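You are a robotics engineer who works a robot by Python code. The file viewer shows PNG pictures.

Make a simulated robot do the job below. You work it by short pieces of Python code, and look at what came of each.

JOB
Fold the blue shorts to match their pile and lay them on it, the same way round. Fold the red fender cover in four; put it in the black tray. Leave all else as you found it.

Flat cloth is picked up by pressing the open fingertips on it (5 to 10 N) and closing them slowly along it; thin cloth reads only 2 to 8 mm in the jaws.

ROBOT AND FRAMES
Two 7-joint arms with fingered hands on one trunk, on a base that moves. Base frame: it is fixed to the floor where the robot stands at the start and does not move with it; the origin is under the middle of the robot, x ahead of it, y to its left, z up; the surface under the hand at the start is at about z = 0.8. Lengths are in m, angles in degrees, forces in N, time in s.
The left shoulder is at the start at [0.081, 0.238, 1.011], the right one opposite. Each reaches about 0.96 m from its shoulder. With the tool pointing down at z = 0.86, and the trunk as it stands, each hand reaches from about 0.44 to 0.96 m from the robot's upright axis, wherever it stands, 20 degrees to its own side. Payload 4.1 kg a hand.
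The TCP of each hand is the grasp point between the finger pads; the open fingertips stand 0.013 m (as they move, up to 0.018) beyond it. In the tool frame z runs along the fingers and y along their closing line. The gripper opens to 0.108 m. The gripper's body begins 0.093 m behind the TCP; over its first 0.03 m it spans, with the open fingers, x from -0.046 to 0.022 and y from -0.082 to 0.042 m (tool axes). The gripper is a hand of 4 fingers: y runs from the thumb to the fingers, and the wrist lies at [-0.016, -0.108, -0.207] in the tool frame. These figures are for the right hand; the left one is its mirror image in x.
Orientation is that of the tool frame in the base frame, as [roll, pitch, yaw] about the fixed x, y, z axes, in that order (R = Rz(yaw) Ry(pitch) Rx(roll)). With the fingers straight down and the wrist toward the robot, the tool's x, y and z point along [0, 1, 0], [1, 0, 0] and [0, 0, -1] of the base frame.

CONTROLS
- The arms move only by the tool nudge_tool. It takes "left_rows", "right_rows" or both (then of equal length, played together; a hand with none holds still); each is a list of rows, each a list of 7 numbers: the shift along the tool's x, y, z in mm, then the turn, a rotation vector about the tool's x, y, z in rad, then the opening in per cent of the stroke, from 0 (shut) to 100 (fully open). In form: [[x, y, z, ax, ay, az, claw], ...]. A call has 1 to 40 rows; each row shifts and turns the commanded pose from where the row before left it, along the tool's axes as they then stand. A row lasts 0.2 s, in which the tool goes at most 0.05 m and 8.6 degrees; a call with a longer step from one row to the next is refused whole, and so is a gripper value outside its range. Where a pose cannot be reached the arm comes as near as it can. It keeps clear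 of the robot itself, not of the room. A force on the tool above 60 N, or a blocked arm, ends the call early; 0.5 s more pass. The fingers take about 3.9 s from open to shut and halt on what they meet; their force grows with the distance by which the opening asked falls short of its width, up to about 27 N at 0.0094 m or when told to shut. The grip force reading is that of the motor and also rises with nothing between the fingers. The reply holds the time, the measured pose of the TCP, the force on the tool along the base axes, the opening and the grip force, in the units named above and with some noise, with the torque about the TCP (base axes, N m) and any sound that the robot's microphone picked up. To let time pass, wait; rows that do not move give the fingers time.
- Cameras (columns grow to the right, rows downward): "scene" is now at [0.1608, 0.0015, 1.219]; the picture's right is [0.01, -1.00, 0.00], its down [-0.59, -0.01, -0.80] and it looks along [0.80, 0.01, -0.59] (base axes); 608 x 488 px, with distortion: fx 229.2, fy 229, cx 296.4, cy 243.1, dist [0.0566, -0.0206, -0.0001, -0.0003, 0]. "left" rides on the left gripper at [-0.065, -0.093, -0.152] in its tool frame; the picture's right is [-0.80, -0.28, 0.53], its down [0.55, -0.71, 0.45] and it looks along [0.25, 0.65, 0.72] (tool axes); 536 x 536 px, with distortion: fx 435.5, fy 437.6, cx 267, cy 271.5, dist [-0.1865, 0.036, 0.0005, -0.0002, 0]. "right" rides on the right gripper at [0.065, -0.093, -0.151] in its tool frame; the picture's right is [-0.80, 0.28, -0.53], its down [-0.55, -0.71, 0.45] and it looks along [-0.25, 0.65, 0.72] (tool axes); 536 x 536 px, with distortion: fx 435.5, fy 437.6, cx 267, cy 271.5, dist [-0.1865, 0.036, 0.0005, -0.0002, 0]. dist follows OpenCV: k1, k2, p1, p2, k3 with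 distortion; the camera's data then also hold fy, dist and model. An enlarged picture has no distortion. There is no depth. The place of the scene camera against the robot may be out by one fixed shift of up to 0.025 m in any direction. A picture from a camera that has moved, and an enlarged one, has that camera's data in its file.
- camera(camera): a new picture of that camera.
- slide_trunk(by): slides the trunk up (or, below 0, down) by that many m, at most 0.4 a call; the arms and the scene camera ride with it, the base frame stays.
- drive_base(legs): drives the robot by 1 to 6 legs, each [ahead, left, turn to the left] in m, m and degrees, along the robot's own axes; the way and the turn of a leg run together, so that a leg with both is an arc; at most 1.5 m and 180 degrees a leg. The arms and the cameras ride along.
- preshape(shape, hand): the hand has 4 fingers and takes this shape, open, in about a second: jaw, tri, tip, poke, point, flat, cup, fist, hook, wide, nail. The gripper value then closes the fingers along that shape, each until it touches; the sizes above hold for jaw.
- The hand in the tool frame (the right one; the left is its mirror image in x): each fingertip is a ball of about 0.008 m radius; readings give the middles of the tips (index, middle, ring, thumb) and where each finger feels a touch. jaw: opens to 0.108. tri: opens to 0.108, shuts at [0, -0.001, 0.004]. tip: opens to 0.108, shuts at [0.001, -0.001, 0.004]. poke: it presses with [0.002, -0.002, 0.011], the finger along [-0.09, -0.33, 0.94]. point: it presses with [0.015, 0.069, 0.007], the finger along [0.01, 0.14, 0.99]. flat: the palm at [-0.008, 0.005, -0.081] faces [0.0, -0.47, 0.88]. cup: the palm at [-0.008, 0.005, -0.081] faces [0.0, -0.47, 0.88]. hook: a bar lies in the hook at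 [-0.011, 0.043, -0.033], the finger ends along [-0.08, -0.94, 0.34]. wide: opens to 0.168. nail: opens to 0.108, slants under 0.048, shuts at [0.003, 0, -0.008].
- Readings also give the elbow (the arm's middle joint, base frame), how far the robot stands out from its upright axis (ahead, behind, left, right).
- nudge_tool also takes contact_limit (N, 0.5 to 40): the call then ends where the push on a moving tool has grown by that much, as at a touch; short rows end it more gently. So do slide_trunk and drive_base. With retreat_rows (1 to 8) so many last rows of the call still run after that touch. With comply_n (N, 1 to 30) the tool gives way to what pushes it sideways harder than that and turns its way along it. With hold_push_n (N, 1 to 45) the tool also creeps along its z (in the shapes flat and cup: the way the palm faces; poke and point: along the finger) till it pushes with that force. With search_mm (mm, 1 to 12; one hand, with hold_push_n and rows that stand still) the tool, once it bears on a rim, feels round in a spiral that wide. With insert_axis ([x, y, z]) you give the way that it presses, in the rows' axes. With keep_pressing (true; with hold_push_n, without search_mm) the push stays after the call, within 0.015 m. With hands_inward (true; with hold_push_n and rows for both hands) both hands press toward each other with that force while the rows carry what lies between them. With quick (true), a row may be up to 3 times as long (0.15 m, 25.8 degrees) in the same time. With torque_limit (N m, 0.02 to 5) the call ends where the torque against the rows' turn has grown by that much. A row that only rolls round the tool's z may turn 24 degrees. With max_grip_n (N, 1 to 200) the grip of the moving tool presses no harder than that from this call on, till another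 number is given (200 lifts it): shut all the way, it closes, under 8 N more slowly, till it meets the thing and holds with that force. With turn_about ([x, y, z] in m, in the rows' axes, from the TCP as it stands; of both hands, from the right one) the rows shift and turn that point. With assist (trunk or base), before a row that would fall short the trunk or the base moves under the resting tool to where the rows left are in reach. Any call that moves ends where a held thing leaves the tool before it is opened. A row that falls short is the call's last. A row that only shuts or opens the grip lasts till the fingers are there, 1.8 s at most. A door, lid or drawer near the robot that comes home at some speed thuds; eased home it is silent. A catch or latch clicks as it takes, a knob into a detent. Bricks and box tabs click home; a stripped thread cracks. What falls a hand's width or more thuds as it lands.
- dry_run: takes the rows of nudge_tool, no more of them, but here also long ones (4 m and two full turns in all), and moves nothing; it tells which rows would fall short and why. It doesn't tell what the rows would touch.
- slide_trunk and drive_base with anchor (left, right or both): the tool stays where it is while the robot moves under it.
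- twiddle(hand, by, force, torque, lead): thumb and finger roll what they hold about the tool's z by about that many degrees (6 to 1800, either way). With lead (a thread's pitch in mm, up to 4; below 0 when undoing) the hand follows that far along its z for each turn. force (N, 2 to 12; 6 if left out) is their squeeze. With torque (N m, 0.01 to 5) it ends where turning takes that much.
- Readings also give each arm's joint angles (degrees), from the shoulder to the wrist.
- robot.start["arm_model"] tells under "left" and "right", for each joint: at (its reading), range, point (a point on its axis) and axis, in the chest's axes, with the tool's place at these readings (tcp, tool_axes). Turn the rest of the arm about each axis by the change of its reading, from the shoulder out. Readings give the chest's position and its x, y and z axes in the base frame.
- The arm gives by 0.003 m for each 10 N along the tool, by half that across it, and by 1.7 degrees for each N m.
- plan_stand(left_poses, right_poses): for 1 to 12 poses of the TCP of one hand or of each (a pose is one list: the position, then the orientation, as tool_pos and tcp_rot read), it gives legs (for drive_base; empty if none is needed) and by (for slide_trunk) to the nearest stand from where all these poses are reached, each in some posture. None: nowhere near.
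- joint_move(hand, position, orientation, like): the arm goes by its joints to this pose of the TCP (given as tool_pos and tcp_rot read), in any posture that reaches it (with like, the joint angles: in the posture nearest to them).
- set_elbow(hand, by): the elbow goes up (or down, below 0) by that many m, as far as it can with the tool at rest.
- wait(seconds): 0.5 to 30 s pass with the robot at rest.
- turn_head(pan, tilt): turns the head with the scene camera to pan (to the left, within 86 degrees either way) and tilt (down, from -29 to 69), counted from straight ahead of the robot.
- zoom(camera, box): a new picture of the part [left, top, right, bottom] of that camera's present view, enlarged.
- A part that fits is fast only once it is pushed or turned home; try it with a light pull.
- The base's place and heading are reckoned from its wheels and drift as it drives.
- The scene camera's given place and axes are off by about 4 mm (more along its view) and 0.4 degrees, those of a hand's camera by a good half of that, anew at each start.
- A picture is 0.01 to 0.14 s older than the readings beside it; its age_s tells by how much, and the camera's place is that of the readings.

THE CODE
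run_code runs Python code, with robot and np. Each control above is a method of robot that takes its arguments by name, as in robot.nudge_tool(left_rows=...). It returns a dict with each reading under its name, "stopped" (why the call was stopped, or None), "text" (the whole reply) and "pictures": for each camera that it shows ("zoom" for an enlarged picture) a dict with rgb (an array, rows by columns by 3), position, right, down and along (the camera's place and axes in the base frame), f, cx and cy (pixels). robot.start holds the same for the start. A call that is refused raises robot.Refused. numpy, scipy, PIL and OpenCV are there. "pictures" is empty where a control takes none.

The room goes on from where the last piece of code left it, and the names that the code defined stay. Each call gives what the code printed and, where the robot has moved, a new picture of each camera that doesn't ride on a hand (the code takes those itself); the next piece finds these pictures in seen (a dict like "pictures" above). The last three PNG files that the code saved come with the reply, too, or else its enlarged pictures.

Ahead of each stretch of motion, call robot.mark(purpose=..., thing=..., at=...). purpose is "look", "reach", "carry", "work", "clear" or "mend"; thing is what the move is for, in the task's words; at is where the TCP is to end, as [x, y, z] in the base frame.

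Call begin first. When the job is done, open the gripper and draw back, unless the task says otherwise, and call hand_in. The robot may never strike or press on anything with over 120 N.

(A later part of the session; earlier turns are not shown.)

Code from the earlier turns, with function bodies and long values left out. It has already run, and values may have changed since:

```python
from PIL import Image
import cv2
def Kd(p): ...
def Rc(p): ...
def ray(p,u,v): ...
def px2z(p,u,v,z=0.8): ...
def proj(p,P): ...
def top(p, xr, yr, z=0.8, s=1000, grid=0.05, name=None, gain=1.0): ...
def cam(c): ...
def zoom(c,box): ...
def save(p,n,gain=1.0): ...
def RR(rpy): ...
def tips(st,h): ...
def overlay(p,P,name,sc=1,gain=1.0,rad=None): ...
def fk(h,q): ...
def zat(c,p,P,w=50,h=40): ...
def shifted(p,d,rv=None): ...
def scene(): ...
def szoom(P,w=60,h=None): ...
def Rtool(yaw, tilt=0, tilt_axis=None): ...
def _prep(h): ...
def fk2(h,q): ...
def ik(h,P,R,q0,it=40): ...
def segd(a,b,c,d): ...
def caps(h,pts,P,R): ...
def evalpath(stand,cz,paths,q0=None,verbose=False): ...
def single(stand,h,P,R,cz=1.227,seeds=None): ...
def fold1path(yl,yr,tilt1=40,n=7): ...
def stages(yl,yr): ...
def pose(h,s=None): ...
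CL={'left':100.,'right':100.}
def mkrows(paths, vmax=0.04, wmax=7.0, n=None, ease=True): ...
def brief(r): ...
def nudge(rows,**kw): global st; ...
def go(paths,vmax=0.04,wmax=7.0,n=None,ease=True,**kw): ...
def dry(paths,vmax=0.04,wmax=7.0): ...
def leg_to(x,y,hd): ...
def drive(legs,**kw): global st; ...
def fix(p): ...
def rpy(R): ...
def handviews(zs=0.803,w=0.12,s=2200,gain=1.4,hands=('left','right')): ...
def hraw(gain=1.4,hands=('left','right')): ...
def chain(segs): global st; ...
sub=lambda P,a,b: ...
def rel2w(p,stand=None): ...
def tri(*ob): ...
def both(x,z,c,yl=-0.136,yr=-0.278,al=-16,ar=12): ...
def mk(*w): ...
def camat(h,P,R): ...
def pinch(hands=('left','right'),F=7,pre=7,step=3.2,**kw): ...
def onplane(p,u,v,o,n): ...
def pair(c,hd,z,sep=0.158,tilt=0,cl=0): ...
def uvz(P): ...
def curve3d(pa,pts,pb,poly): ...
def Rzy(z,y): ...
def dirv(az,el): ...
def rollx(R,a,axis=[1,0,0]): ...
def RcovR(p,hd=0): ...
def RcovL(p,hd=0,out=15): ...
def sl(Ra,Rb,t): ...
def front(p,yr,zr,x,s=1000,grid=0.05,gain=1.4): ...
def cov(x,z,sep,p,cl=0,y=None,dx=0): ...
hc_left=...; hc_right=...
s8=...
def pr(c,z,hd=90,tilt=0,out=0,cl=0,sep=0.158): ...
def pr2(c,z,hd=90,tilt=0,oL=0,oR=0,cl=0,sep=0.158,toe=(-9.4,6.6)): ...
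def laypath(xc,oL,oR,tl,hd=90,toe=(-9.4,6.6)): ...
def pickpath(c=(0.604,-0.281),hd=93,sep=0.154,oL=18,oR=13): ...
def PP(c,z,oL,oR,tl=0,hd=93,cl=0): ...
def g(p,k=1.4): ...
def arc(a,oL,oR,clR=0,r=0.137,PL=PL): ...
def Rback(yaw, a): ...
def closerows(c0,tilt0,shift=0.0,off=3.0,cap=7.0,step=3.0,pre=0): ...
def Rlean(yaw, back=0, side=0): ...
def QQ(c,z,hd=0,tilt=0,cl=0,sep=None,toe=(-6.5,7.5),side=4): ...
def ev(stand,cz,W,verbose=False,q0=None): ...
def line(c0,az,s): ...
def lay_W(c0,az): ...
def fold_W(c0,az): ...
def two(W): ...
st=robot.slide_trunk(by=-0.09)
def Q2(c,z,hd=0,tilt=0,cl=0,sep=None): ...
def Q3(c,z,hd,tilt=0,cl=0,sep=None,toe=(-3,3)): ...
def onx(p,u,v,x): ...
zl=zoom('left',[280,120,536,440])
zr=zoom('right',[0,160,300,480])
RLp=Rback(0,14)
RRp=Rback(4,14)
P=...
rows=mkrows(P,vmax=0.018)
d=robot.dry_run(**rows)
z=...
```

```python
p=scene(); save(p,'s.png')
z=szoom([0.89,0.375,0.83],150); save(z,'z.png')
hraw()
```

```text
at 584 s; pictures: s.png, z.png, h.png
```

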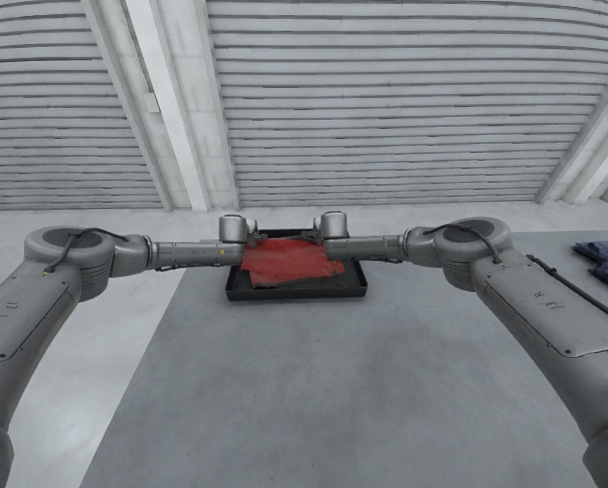

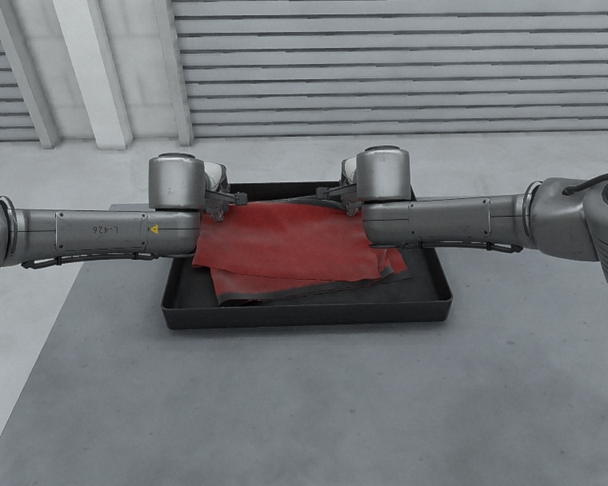

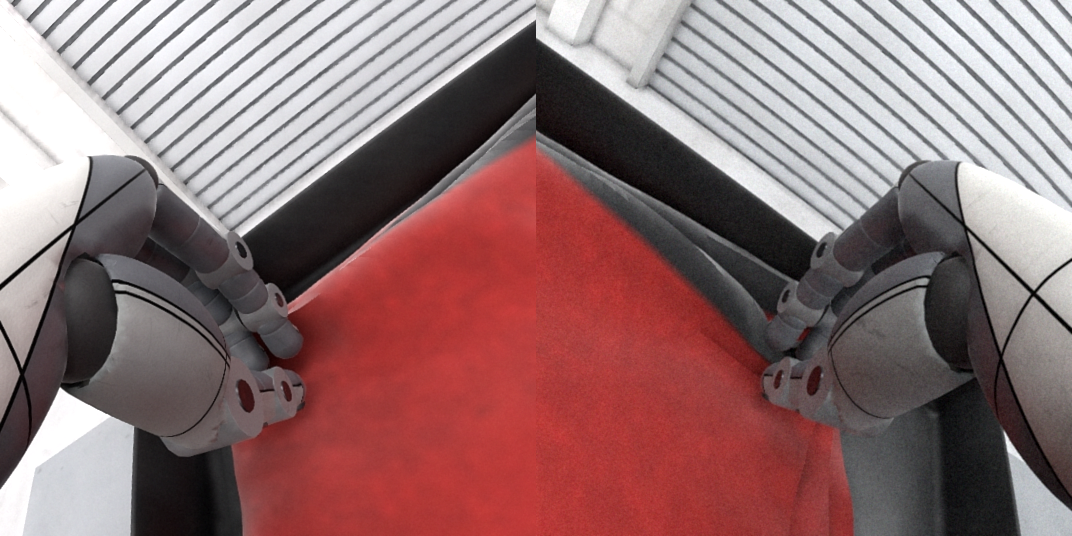

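```python
Pl,Rl=pose('left'); Pr,Rr=pose('right')
P={'left':[(Pl+[-0.003,0,0.04],Rl,8),(Pl+[-0.015,0.005,0.11],Rl,20),([0.80,0.62,1.02],Rl,80)],
   'right':[(Pr+[-0.003,0,0.04],Rr,8),(Pr+[-0.015,-0.005,0.11],Rr,20),([0.80,0.11,1.02],Rr,80)]}
rows=mkrows(P,vmax=0.028); d=robot.dry_run(**rows); print(d['text'][:400], len(rows['left_rows']))
if 'every row is in reach' in d['text']:
    robot.mark(purpose='clear',thing='red fender cover',at=[0.80,0.11,1.02]); nudge(rows)
    p=scene(); save(p,'s.png')
    z=szoom([0.89,0.375,0.83],90); save(z,'z.png',1.3)
    hraw()
```

```text
every row is in reach
left fingertips at the last pose, as now bent (base frame): [[0.811, 0.612, 1.019], [0.811, 0.63, 1.019], [0.811, 0.648, 1.023], [0.79, 0.619, 1.015]]
right fingertips at the last pose, as now bent (base frame): [[0.809, 0.12, 1.018], [0.81, 0.101, 1.018], [0.812, 0.084, 1.021], [0.789, 0.11, 1.014]] 18
t 587.7 stopped None base [0.1215, 0.3487, 0.2] chest z 1.1615
  left [0.8002, 0.621, 1.0208] [165.9, 0.0, 90.2] F [-0.5, 0.4, 0.7] w 0.0816 g 0.1 q [87.2, 78.1, -95.5, 124.3, 35.7, -55.2, 90.2] elb [0.427, 0.893, 1.262]
  right [0.7985, 0.1109, 1.02] [166.0, 0.1, 94.0] F [-0.8, -0.2, 1.0] w 0.0739 g 0.1 q [90.4, 76.5, -99.1, 125.2, 35.0, -53.5, 91.2] elb [0.443, -0.182, 1.271]
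  extra: ["left joints allow a turn about the tool's z of: [40.0, -100.0]", "right joints allow a turn about the tool's z of: [100.0, -40.0]"]
at 588 s; pictures: scene, s.png, z.png, h.png
```

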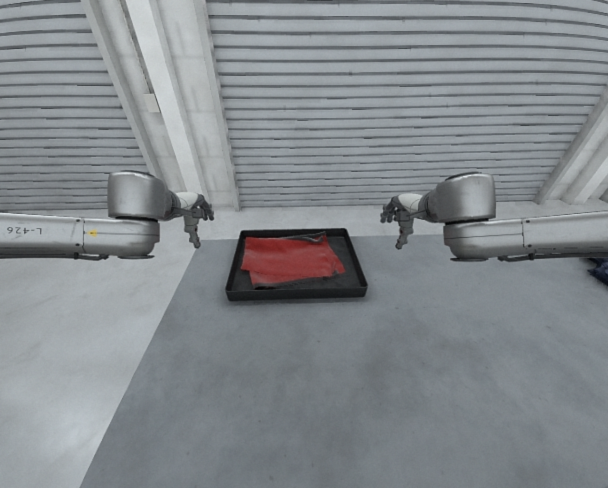

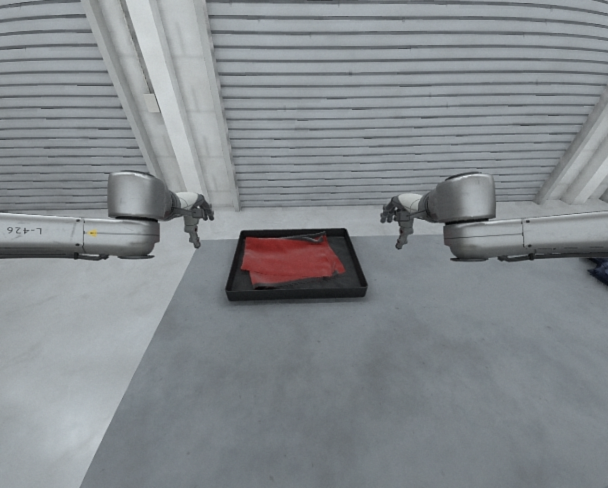

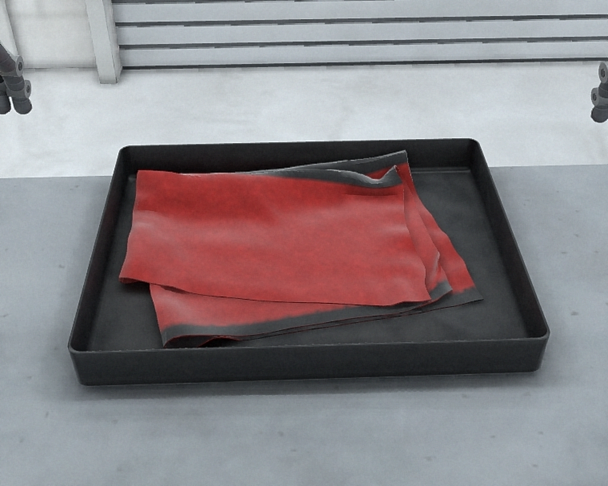

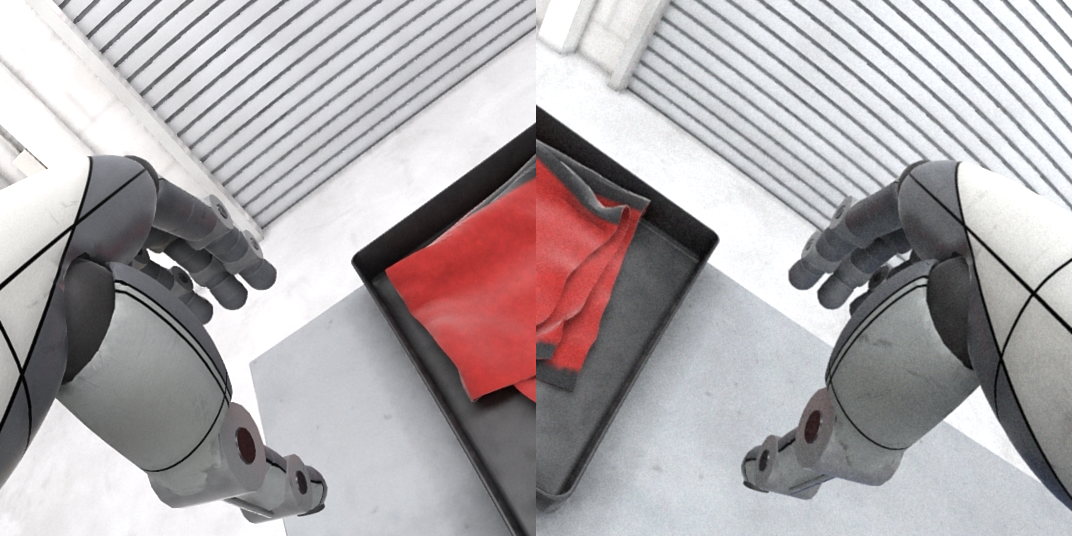

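```python
z=szoom([0.89,0.375,0.83],80)
top(z,(0.70,1.10),(0.12,0.64),z=0.82,s=1600,grid=0.05,name='t.png',gain=1.4)
```

```text
at 588 s; pictures: t.png
```

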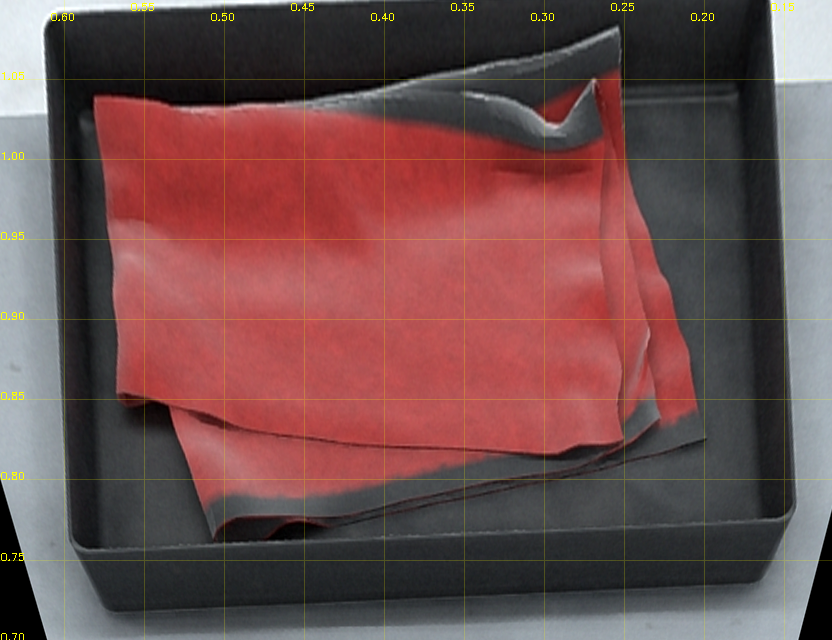

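```python
import os,glob
p0=robot.start['pictures']['scene']; save(p0,'s0.png')
fs=sorted(glob.glob('*.png'),key=os.path.getmtime); print(os.getcwd(),fs)
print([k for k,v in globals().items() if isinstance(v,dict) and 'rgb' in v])
```

```text
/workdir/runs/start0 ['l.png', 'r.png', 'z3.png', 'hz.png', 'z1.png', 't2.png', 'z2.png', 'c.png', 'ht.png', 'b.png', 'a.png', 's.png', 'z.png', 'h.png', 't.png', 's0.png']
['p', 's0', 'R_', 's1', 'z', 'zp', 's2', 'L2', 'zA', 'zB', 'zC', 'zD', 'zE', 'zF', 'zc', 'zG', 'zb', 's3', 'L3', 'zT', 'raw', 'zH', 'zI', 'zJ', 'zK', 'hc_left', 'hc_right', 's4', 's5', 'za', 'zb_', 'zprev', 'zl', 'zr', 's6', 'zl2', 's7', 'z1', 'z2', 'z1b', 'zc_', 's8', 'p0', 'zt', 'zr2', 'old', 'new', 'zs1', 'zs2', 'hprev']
at 588 s; pictures: s0.png
```

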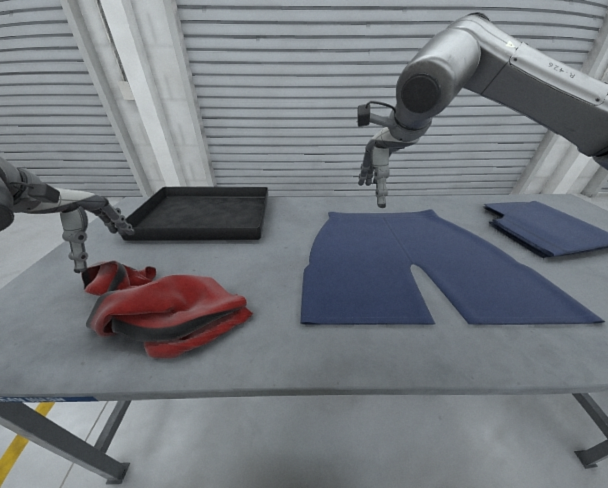

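```python
names=['s4','s5','s6','s7','s8','za','zb_','zprev','zs1','zs2','old','new']
ims=[]
for n in names:
    im=cv2.resize(globals()[n]['rgb'],(400,320)).copy(); cv2.putText(im,n,(5,20),0,0.7,(255,255,0),2); ims.append(im)
Image.fromarray(np.vstack([np.hstack(ims[i:i+4]) for i in range(0,12,4)])).save('c.png')
```

```text
at 588 s; pictures: c.png
```

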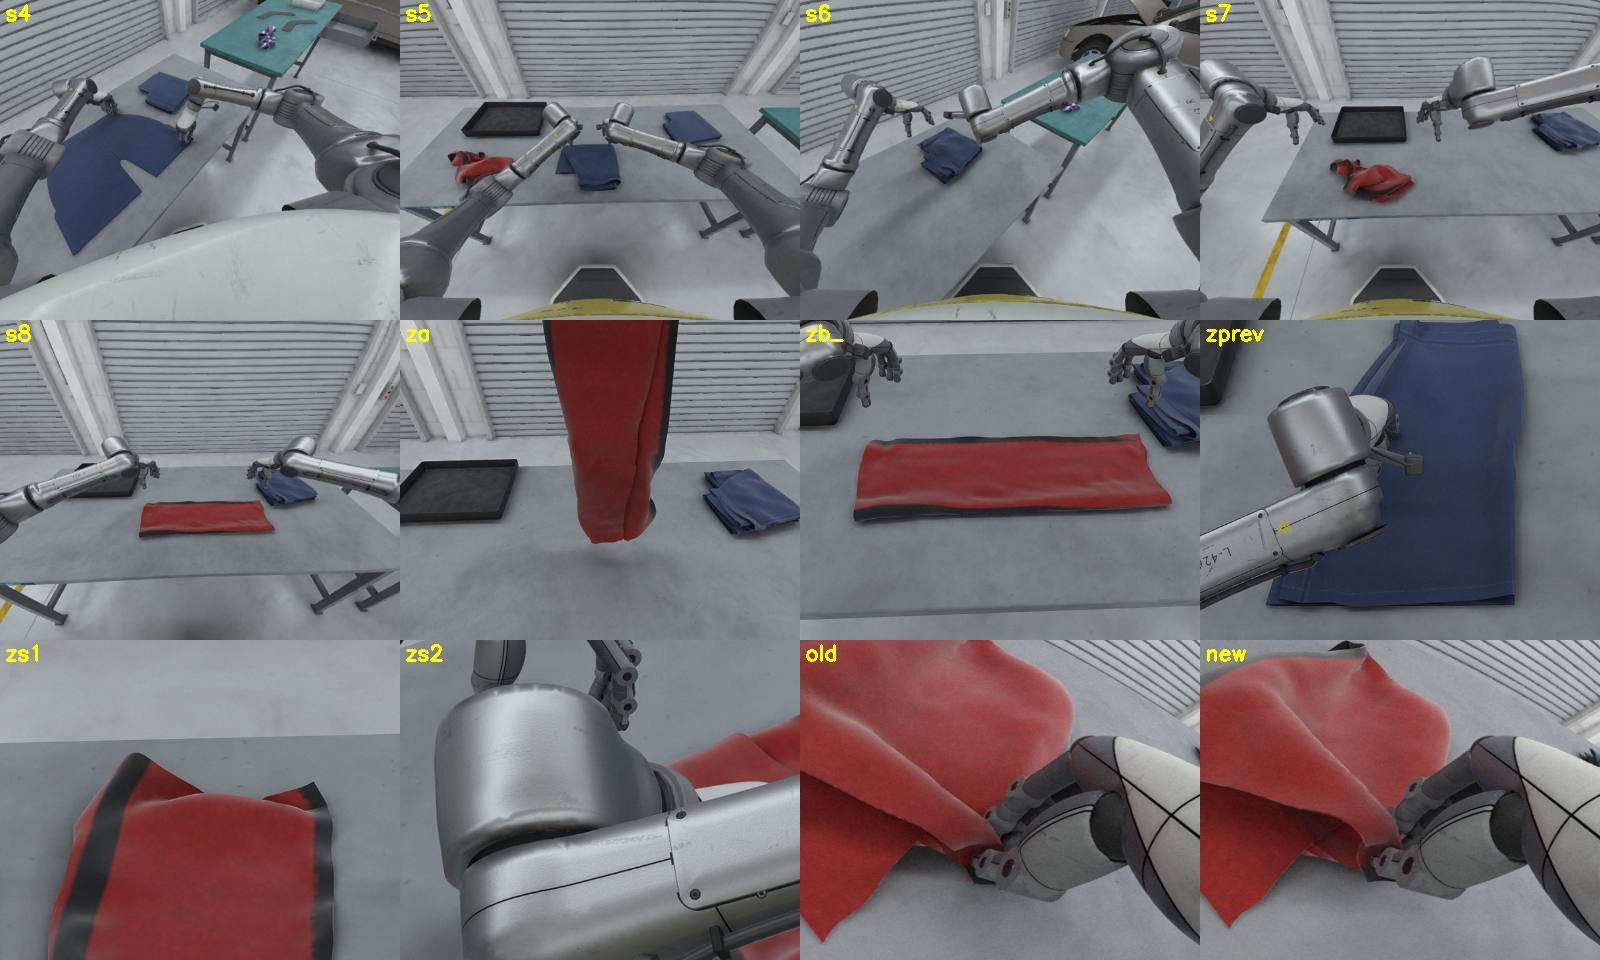

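```python
import linecache
ks=sorted([k for k in linecache.cache if k.startswith('code') and k[4:].isdigit()],key=lambda k:int(k[4:]))
print(len(ks),ks[-1])
import re
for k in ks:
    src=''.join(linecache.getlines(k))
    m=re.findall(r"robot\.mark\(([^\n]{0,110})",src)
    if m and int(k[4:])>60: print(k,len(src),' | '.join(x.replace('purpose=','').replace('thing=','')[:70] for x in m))
```

```text
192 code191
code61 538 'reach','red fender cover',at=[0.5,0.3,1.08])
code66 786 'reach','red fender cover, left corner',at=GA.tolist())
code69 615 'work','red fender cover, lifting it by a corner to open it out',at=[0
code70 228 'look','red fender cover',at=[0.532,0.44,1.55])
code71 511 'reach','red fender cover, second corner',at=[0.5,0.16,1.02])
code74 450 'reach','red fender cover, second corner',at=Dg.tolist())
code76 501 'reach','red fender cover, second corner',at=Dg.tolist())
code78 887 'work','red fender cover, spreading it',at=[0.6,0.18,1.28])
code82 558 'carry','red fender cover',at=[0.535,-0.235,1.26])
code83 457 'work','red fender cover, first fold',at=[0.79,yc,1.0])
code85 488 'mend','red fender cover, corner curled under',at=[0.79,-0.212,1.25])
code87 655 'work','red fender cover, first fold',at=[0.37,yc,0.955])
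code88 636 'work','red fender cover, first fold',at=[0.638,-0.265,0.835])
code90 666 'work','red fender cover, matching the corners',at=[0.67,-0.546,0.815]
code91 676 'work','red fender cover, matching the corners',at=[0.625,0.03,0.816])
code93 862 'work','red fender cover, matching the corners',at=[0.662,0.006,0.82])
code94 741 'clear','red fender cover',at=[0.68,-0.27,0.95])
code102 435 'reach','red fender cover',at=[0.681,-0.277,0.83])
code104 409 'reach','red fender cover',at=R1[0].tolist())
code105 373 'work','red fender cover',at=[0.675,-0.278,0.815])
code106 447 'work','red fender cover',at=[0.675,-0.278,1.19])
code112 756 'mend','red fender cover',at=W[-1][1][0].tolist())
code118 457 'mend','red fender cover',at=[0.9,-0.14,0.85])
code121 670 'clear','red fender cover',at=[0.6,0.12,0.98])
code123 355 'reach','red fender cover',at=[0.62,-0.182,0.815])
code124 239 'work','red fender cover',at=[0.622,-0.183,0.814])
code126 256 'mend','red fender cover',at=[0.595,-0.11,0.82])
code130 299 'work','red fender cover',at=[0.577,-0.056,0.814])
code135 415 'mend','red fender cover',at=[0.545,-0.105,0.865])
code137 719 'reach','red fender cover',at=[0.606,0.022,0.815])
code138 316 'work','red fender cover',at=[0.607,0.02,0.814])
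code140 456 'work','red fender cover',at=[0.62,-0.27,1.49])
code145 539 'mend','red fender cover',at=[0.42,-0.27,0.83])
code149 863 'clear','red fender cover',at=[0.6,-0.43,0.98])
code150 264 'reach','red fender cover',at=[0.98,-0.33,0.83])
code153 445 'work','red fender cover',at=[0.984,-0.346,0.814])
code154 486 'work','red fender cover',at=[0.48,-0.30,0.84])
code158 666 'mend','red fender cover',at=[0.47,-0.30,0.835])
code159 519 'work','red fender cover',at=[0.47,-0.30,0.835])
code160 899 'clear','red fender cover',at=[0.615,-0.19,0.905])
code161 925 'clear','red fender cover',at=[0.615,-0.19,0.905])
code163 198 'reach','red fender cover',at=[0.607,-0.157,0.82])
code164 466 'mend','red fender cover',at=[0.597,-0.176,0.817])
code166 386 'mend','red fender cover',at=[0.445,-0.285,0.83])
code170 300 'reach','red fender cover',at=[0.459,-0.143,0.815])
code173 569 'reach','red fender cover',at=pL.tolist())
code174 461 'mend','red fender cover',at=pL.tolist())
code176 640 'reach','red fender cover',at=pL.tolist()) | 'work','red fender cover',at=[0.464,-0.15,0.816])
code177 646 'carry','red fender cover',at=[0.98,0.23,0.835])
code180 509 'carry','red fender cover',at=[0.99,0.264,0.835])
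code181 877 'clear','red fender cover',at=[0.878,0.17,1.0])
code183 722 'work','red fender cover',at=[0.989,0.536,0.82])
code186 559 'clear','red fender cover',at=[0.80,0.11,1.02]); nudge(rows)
at 588 s; pictures: none, as the robot has not moved
```

```python
zS=szoom([0.89,0.385,0.83],70); Image.fromarray(g(zS,1.5)).resize((1216,976),Image.BICUBIC).save('a.png')
zL=zoom('left',[336,190,536,420]); zR=zoom('right',[0,140,200,400])
print(zL['rgb'].shape,zR['rgb'].shape)
Image.fromarray(g(zL,1.5)).save('l.png'); Image.fromarray(g(zR,1.6)).save('r.png')
```

```text
(536, 536, 3) (536, 536, 3)
at 588 s; pictures: a.png, l.png, r.png
```

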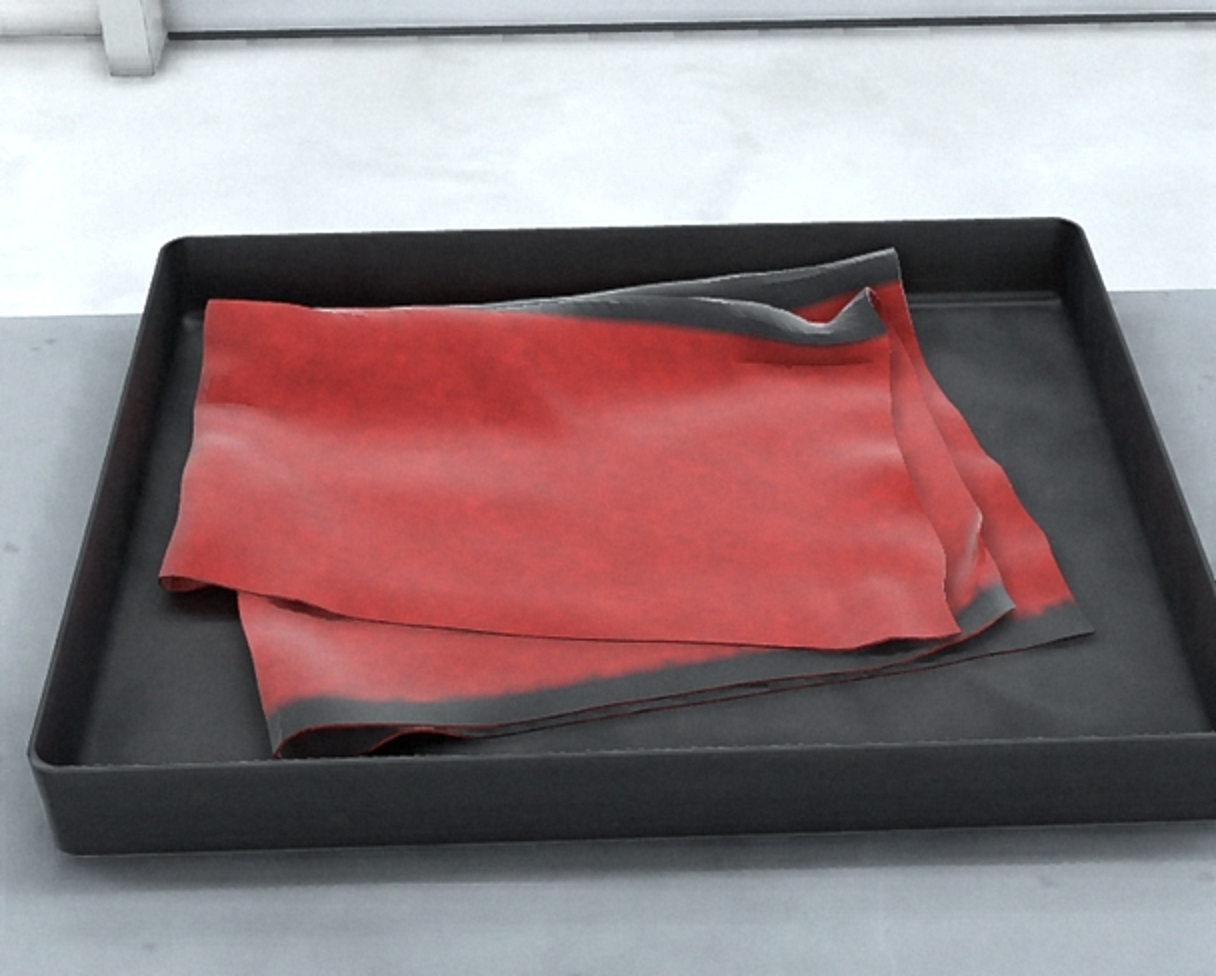

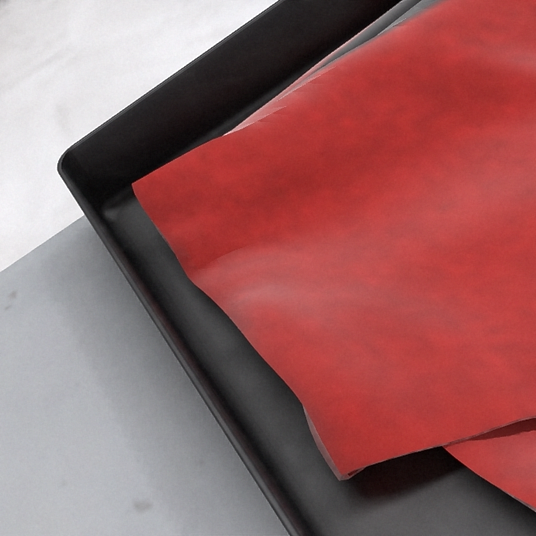

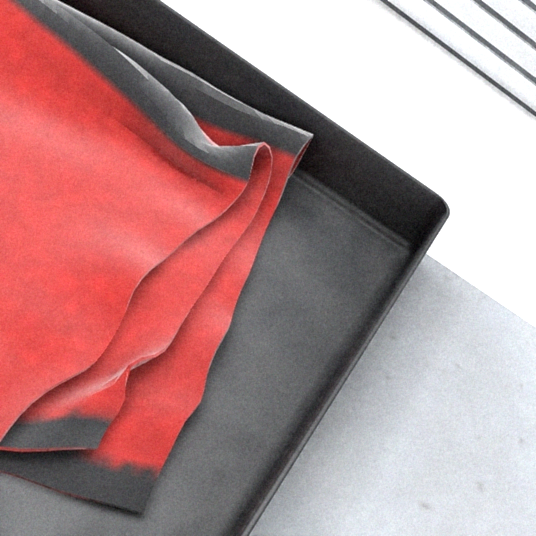

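```python
K={}
K['outer nearL']=tri((zS,161/2,578/2),(zL,341,480))
K['farL']=tri((zS,207/2,299/2),(zL,132,184))
K['inner ridge at outer edge']=tri((zS,237/2,592/2),(zL,443,447))
K['L2 corner']=tri((zS,1094/2,632/2),(zR,143,514))
K['L3 corner']=tri((zS,1014/2,608/2),(zR,97,449))
K['top crease end']=tri((zS,870/2,288/2),(zR,266,143))
K['bottom crease end']=tri((zS,893/2,248/2),(zR,313,134))
K['tray farL']=tri((zS,163/2,243/2),(zL,60,162))
K['tray farR']=tri((zS,1076/2,221/2),(zR,448,210))
for k,v in K.items(): print(k,v)
for zz in (0.815,0.825,0.835):
    print(zz,'L4 corner',px2z(zS,960/2,632/2,zz).round(3),'inner nearL',px2z(zS,273/2,756/2,zz).round(3))
# flat strip size from earlier
im=top(s8,(0.4,0.8),(-0.7,0.2),z=0.807,s=1300,grid=0.05,name='t.png',gain=1.3)
```

```text
outer nearL (array([0.8433, 0.5627, 0.8277]), [0.3, 0.7])
farL (array([0.9921, 0.5678, 0.8545]), [0.3, 0.6])
inner ridge at outer edge (array([0.8376, 0.531 , 0.8267]), [1.1, 2.5])
L2 corner (array([0.8464, 0.1923, 0.7973]), [1.0, 1.9])
L3 corner (array([0.8586, 0.2229, 0.7986]), [1.1, 2.1])
top crease end (array([1.0353, 0.2694, 0.8318]), [2.0, 3.3])
bottom crease end (array([1.0623, 0.2565, 0.8353]), [1.7, 2.8])
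tray farL (array([1.0149, 0.5896, 0.8691]), [0.6, 1.2])
tray farR (array([1.0696, 0.1695, 0.8448]), [0.6, 0.8])
0.815 L4 corner [0.828 0.249 0.815] inner nearL [0.764 0.507 0.815]
0.825 L4 corner [0.819 0.251 0.825] inner nearL [0.756 0.505 0.825]
0.835 L4 corner [0.809 0.253 0.835] inner nearL [0.747 0.502 0.835]
at 588 s; pictures: t.png
```

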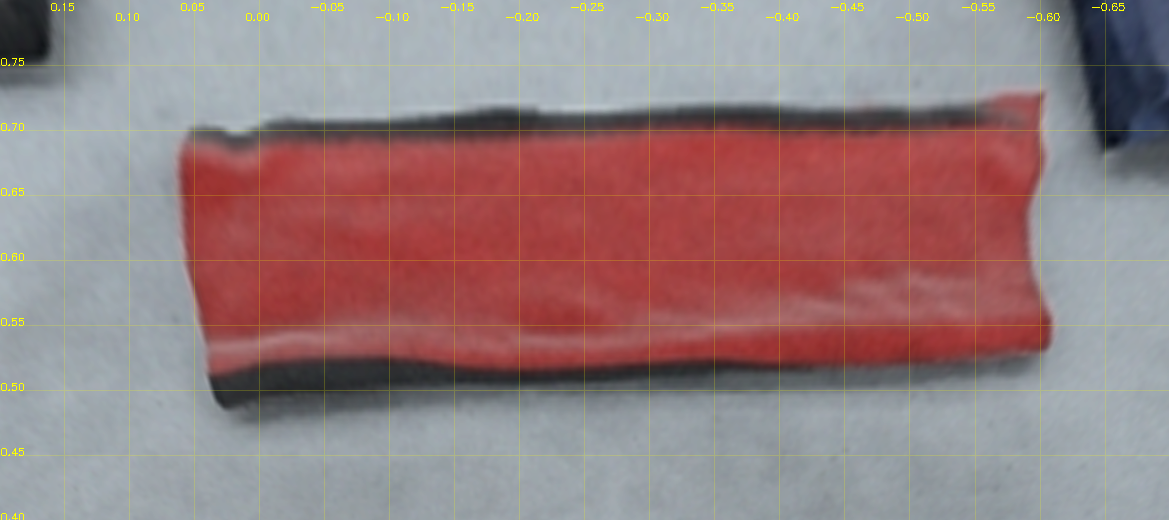

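```python
def Wp(pl,Rl,pr_,Rr): return ((np.array(pl,float),Rl,0),(np.array(pr_,float),Rr,0))
# second fold along y, hands facing each other
def foldW(xn,xf,y0,y1,near='left',yl=-85,yr=85):
    W=[]
    for t,z in((0,0.9),(0,0.815),(0.15,0.93),(0.42,1.02),(0.7,0.94),(1,0.83)):
        y=y0+(y1-y0)*t
        xl,xr=(xn,xf) if near=='left' else (xf,xn)
        W.append(Wp((xl,y,z),Rtool(yl),(xr,y,z),Rtool(yr)))
    return W
for near in('left','right'):
  for bx in(-0.1,-0.04,0.02):
    for by in(0.12,0.22,0.32):
      for cz in(1.10,1.2):
        print(near,bx,by,cz,ev((bx,by,0),cz,foldW(0.49,0.65,-0.08,0.52,near)))
```

```text
left -0.1 0.12 1.1 {'err': 0.145, 'lim': 0.913, 'aa': 0.062, 'body': 0.193}
left -0.1 0.12 1.2 {'err': 0.611, 'lim': 0.992, 'aa': 0.062, 'body': 0.177}
left -0.1 0.22 1.1 {'err': 0.084, 'lim': 0.925, 'aa': 0.061, 'body': 0.189}
left -0.1 0.22 1.2 {'err': 0.346, 'lim': 0.99, 'aa': 0.062, 'body': 0.213}
left -0.1 0.32 1.1 {'err': 1.938, 'lim': 0.993, 'aa': 0.002, 'body': 0.033}
left -0.1 0.32 1.2 {'err': 1.996, 'lim': 0.993, 'aa': -0.031, 'body': 0.033}
left -0.04 0.12 1.1 {'err': 0.091, 'lim': 0.983, 'aa': 0.062, 'body': 0.167}
left -0.04 0.12 1.2 {'err': 0.449, 'lim': 0.992, 'aa': 0.062, 'body': 0.173}
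left -0.04 0.22 1.1 {'err': 0.026, 'lim': 0.964, 'aa': 0.062, 'body': 0.174}
left -0.04 0.22 1.2 {'err': 0.141, 'lim': 0.991, 'aa': 0.062, 'body': 0.209}
left -0.04 0.32 1.1 {'err': 0.0, 'lim': 0.864, 'aa': 0.062, 'body': 0.206}
left -0.04 0.32 1.2 {'err': 0.0, 'lim': 0.96, 'aa': 0.062, 'body': 0.173}
left 0.02 0.12 1.1 {'err': 0.132, 'lim': 0.987, 'aa': 0.062, 'body': 0.164}
left 0.02 0.12 1.2 {'err': 0.27, 'lim': 0.992, 'aa': 0.062, 'body': 0.188}
left 0.02 0.22 1.1 {'err': 0.0, 'lim': 0.897, 'aa': 0.062, 'body': 0.22}
left 0.02 0.22 1.2 {'err': 0.0, 'lim': 0.893, 'aa': 0.062, 'body': 0.196}
left 0.02 0.32 1.1 {'err': 0.0, 'lim': 0.865, 'aa': 0.062, 'body': 0.219}
left 0.02 0.32 1.2 {'err': 0.0, 'lim': 0.89, 'aa': 0.062, 'body': 0.199}
right -0.1 0.12 1.1 {'err': 2.18, 'lim': 0.993, 'aa': -0.074, 'body': 0.036}
right -0.1 0.12 1.2 {'err': 0.305, 'lim': 0.992, 'aa': 0.053, 'body': 0.174}
right -0.1 0.22 1.1 {'err': 2.112, 'lim': 0.993, 'aa': -0.076, 'body': 0.033}
right -0.1 0.22 1.2 {'err': 0.117, 'lim': 0.944, 'aa': 0.055, 'body': 0.18}
right -0.1 0.32 1.1 {'err': 0.156, 'lim': 0.909, 'aa': 0.056, 'body': 0.193}
right -0.1 0.32 1.2 {'err': 2.092, 'lim': 0.993, 'aa': -0.054, 'body': 0.034}
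right -0.04 0.12 1.1 {'err': 0.0, 'lim': 0.858, 'aa': 0.062, 'body': 0.208}
right -0.04 0.12 1.2 {'err': 0.004, 'lim': 0.987, 'aa': 0.062, 'body': 0.17}
right -0.04 0.22 1.1 {'err': 2.065, 'lim': 0.993, 'aa': -0.067, 'body': 0.033}
right -0.04 0.22 1.2 {'err': 2.117, 'lim': 0.993, 'aa': -0.058, 'body': 0.033}
right -0.04 0.32 1.1 {'err': 2.009, 'lim': 0.993, 'aa': -0.061, 'body': 0.034}
right -0.04 0.32 1.2 {'err': 2.061, 'lim': 0.993, 'aa': -0.052, 'body': 0.035}
right 0.02 0.12 1.1 {'err': 0.0, 'lim': 0.899, 'aa': 0.062, 'body': 0.219}
right 0.02 0.12 1.2 {'err': 0.038, 'lim': 0.992, 'aa': 0.062, 'body': 0.165}
right 0.02 0.22 1.1 {'err': 0.0, 'lim': 0.861, 'aa': 0.062, 'body': 0.219}
right 0.02 0.22 1.2 {'err': 0.0, 'lim': 0.863, 'aa': 0.062, 'body': 0.212}
right 0.02 0.32 1.1 {'err': 0.068, 'lim': 0.921, 'aa': 0.062, 'body': 0.188}
right 0.02 0.32 1.2 {'err': 2.016, 'lim': 0.993, 'aa': -0.067, 'body': 0.032}
at 588 s; pictures: none, as the robot has not moved
```

```python
RG=Rback(2,10)
P={'right':[(np.array([0.94,0.24,0.94]),Rback(3,12),45),(np.array([0.992,0.284,0.872]),RG,26)]}
rows=mkrows(P,vmax=0.022); d=robot.dry_run(**rows); print(d['text'][:400])
if 'every row is in reach' in d['text']:
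    robot.mark(purpose='mend',thing='red fender cover, first fold askew',at=[1.002,0.284,0.825])
    nudge(rows); hraw(hands=('right',))
    zr=zoom('right',[110,240,370,500]); save(zr,'a.png',1.6)
    z=szoom([1.0,0.28,0.84],30,24); save(z,'b.png',1.7)
    print(tips(st,'right').round(3))
```

```text
every row is in reach
right fingertips at the last pose, as now bent (base frame): [[1.04, 0.293, 0.874], [1.041, 0.274, 0.874], [1.041, 0.256, 0.878], [0.946, 0.276, 0.86]]
t 591.8 stopped None base [0.1215, 0.3486, 0.2] chest z 1.1617
  left [0.8001, 0.6213, 1.0209] [165.9, 0.0, 90.2] F [0.8, 0.6, 0.9] w 0.0883 g 0.0 q [87.3, 78.1, -95.5, 124.4, 35.8, -55.3, 90.2] elb [0.427, 0.893, 1.263]
  right [0.9927, 0.2828, 0.8712] [170.0, 0.2, 92.1] F [-2.0, 1.0, 1.0] w 0.0298 g 0.0 q [84.8, 30.3, -101.8, 67.8, 45.5, -42.7, 85.6] elb [0.597, 0.052, 1.158]
  extra: ["right joints allow a turn about the tool's z of: [60.0, -30.0]"]
[[1.015 0.292 0.871]
 [1.016 0.273 0.871]
 [1.015 0.256 0.875]
 [0.972 0.28  0.864]]
at 592 s; pictures: scene, h.png, a.png, b.png
```

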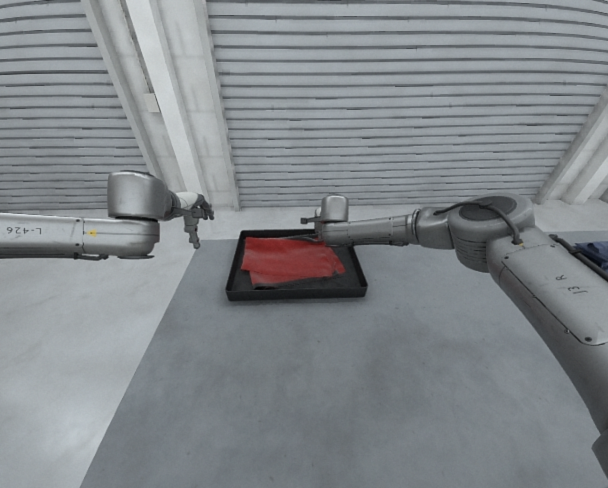

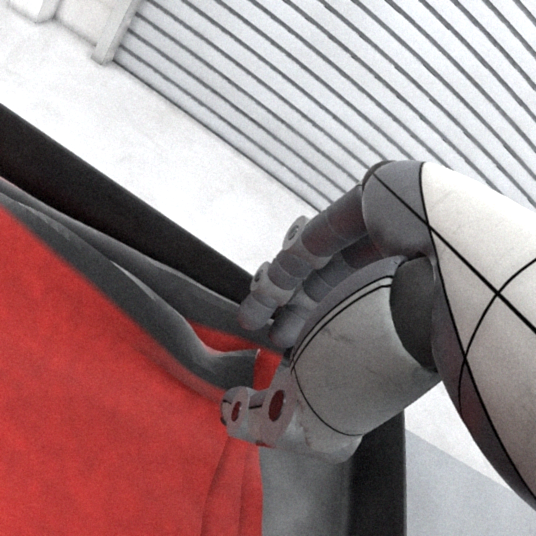

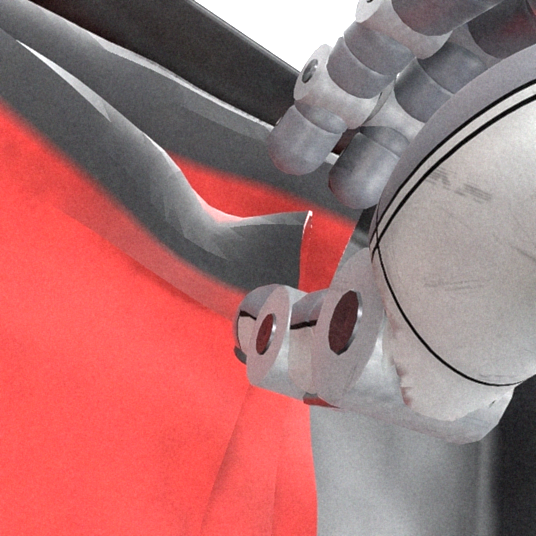

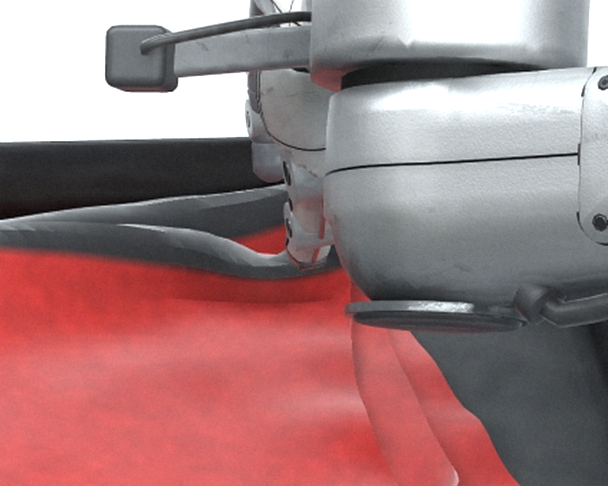

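```python
print('G',tri((zR,266,143),(zr,308,212)), tri((zR,266,143),(zr,308,212),(zS,870/2,288/2)))
print('dent',tri((zR,222,146),(zr,220,215)), tri((zS,820/2,325/2),(zr,220,215)))
print('stripe edge at end',tri((zR,249,181),(zS,886/2,334/2)))
for zz in (0.82,0.83): print(zz,'stripe near edge',px2z(zr,240,290,zz).round(3),px2z(zr,150,240,zz).round(3),'L4 end edge',px2z(zr,240,400,zz).round(3))
ip=handviews(0.825,hands=('right',),w=0.08,s=4500,gain=1.6)
```

```text
G (array([1.0322, 0.2692, 0.835 ]), [2.5, 4.8]) (array([1.0328, 0.2692, 0.8334]), [4.0, 2.2, 1.8])
dent (array([1.0281, 0.288 , 0.818 ]), [3.2, 6.1]) (array([1.026 , 0.2904, 0.8163]), [2.3, 7.2])
stripe edge at end (array([1.0165, 0.2628, 0.819 ]), [3.2, 1.9])
0.82 stripe near edge [1.006 0.276 0.82 ] [1.004 0.304 0.82 ] L4 end edge [0.979 0.266 0.82 ]
0.83 stripe near edge [0.999 0.279 0.83 ] [0.997 0.307 0.83 ] L4 end edge [0.973 0.27  0.83 ]
at 592 s; pictures: h.png, ht.png
```

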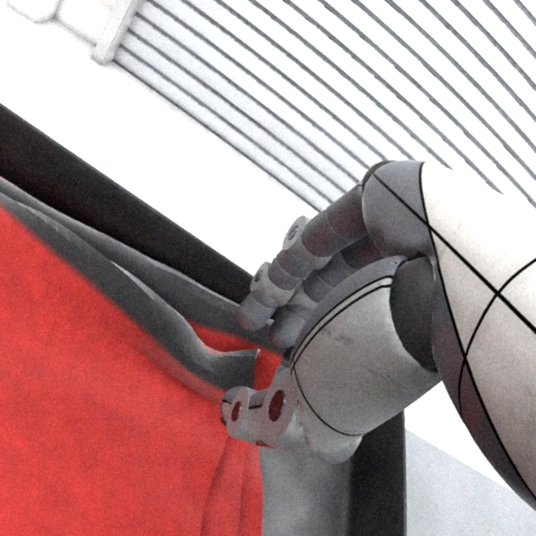

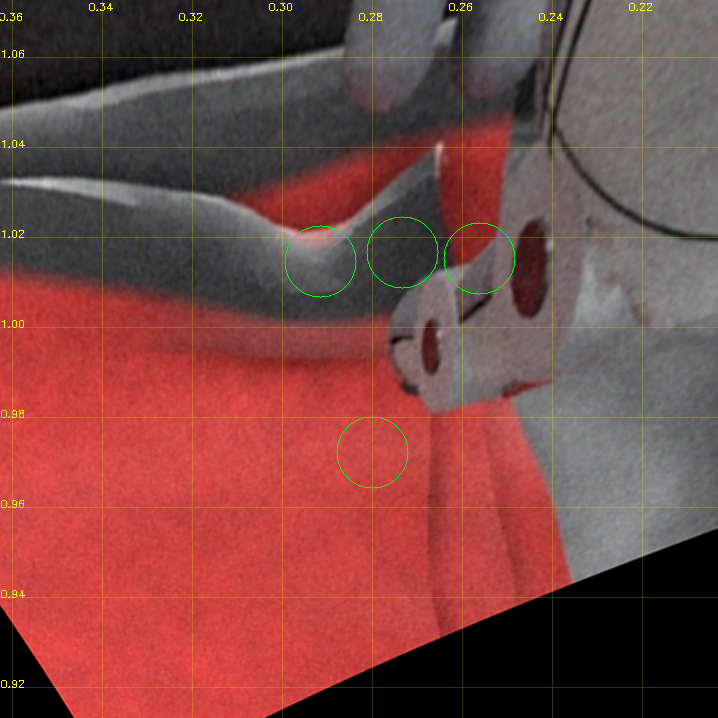

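```python
RG=Rback(1,13)
P={'right':[(np.array([1.003,0.287,0.85]),RG,23),(np.array([1.009,0.287,0.831]),RG,23)]}
rows=mkrows(P,vmax=0.011); d=robot.dry_run(**rows); print(d['text'][:300])
if 'every row is in reach' in d['text']:
    nudge(rows,contact_limit=7)
    if st['stopped'] is None:
        pinch(hands=('right',),F=5,pre=8,step=2.6,max_grip_n=20)
    print(tips(st,'right').round(3))
    hraw(hands=('right',)); zr=zoom('right',[130,260,350,480]); save(zr,'a.png',1.7)
```

```text
every row is in reach
right fingertips at the last pose, as now bent (base frame): [[1.031, 0.295, 0.832], [1.032, 0.277, 0.832], [1.031, 0.26, 0.836], [0.988, 0.285, 0.823]]
t 594.1 stopped None base [0.1215, 0.3486, 0.2] chest z 1.1617
  left [0.8003, 0.6214, 1.0206] [165.9, 0.0, 90.2] F [0.4, 0.7, 1.4] w 0.0883 g 0.1 q [87.3, 78.1, -95.5, 124.4, 35.8, -55.3, 90.2] elb [0.427, 0.893, 1.263]
  right [1.0088, 0.2871, 0.8308] [167.4, 0.1, 91.0] F [-1.3, 0.0, 1.7] w 0.0266 g 0.1 q [80.0, 25.4, -101.3, 59.0, 39.1, -39.6, 88.6] elb [0.595, 0.074, 1.116]
  extra: ["right joints allow a turn about the tool's z of: [50.0, -30.0]"]
t 600.6 stopped None base [0.1215, 0.3486, 0.2] chest z 1.1617
  left [0.7998, 0.6212, 1.0205] [165.9, 0.0, 90.2] F [-0.4, 0.6, 0.8] w 0.0883 g 0.1 q [87.2, 78.0, -95.5, 124.4, 35.7, -55.3, 90.3] elb [0.427, 0.893, 1.263]
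  right [1.0115, 0.2873, 0.8198] [167.3, 0.0, 91.0] F [-0.7, 0.5, 5.6] w 0.0038 g 19.9 q [78.9, 24.0, -101.1, 56.3, 38.7, -38.4, 88.1] elb [0.594, 0.08, 1.106]
  extra: ['left_mean force: [0.07, 0.74, 1.21]', 'right_mean force: [-0.69, 0.52, 3.26]', "right joints allow a turn about the tool's z of: [40.0, -30.0]"]
right [[0.0085, 0.0091, 0.004], [-0.0095, 0.01, 0.004], [-0.0277, 0.0055, 0.0005], [0.0018, -0.0035, 0.0012]]
[[1.021 0.296 0.818]
 [1.022 0.278 0.818]
 [1.017 0.26  0.821]
 [1.008 0.289 0.818]]
at 601 s; pictures: scene, h.png, a.png
```

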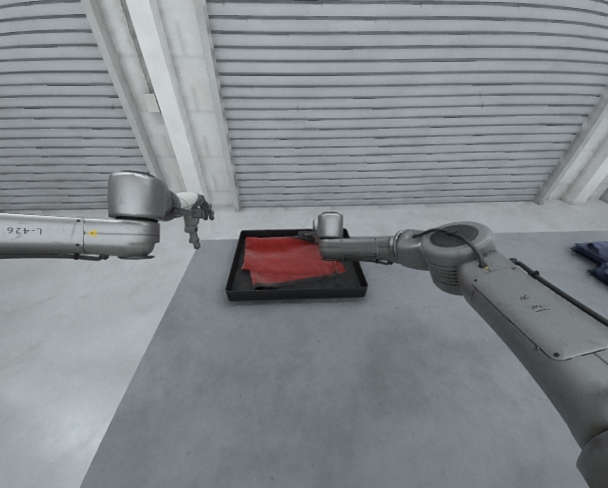

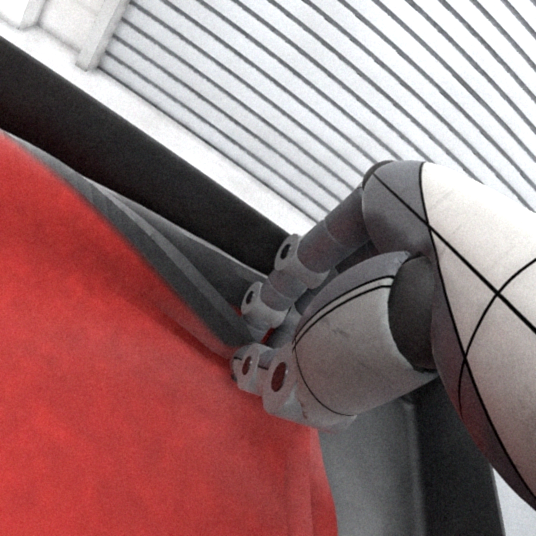

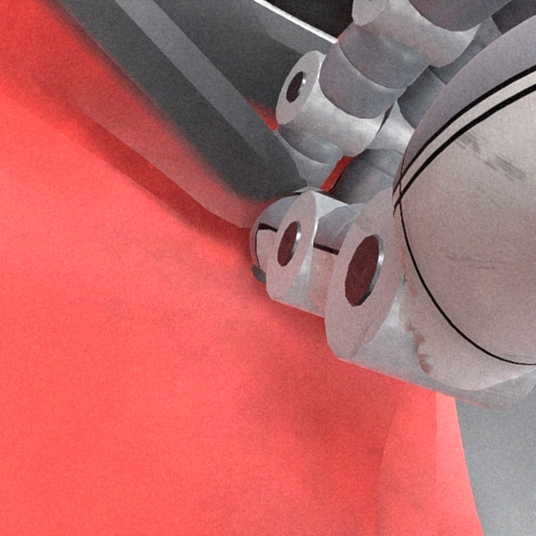

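```python
P={'right':[(np.array([1.0,0.295,0.875]),RG,0)]}
go(P,vmax=0.012)
print(st['right_fingertips'])
hraw(); zr=zoom('right',[60,220,360,520]); save(zr,'a.png',1.7)
z=szoom([0.98,0.33,0.84],45,36); save(z,'b.png',1.7)
```

```text
rows 7
t 602.5 stopped None base [0.1215, 0.3487, 0.2] chest z 1.1615
  left [0.8, 0.6212, 1.0203] [165.9, 0.0, 90.2] F [-0.4, 0.7, 1.0] w 0.0883 g 0.0 q [87.3, 78.0, -95.5, 124.4, 35.8, -55.3, 90.3] elb [0.427, 0.893, 1.262]
  right [1.0002, 0.2946, 0.8727] [166.9, 0.2, 91.0] F [0.1, -0.5, 0.4] w 0.0035 g 19.9 q [83.4, 28.6, -100.2, 66.1, 39.9, -44.0, 89.2] elb [0.597, 0.061, 1.146]
  extra: ["right joints allow a turn about the tool's z of: [60.0, -30.0]"]
[[0.0071, 0.0087, 0.0038], [-0.0102, 0.0087, 0.0037], [-0.0278, 0.0046, 0.0006], [0.0018, -0.0035, 0.0012]]
at 603 s; pictures: scene, h.png, a.png, b.png
```

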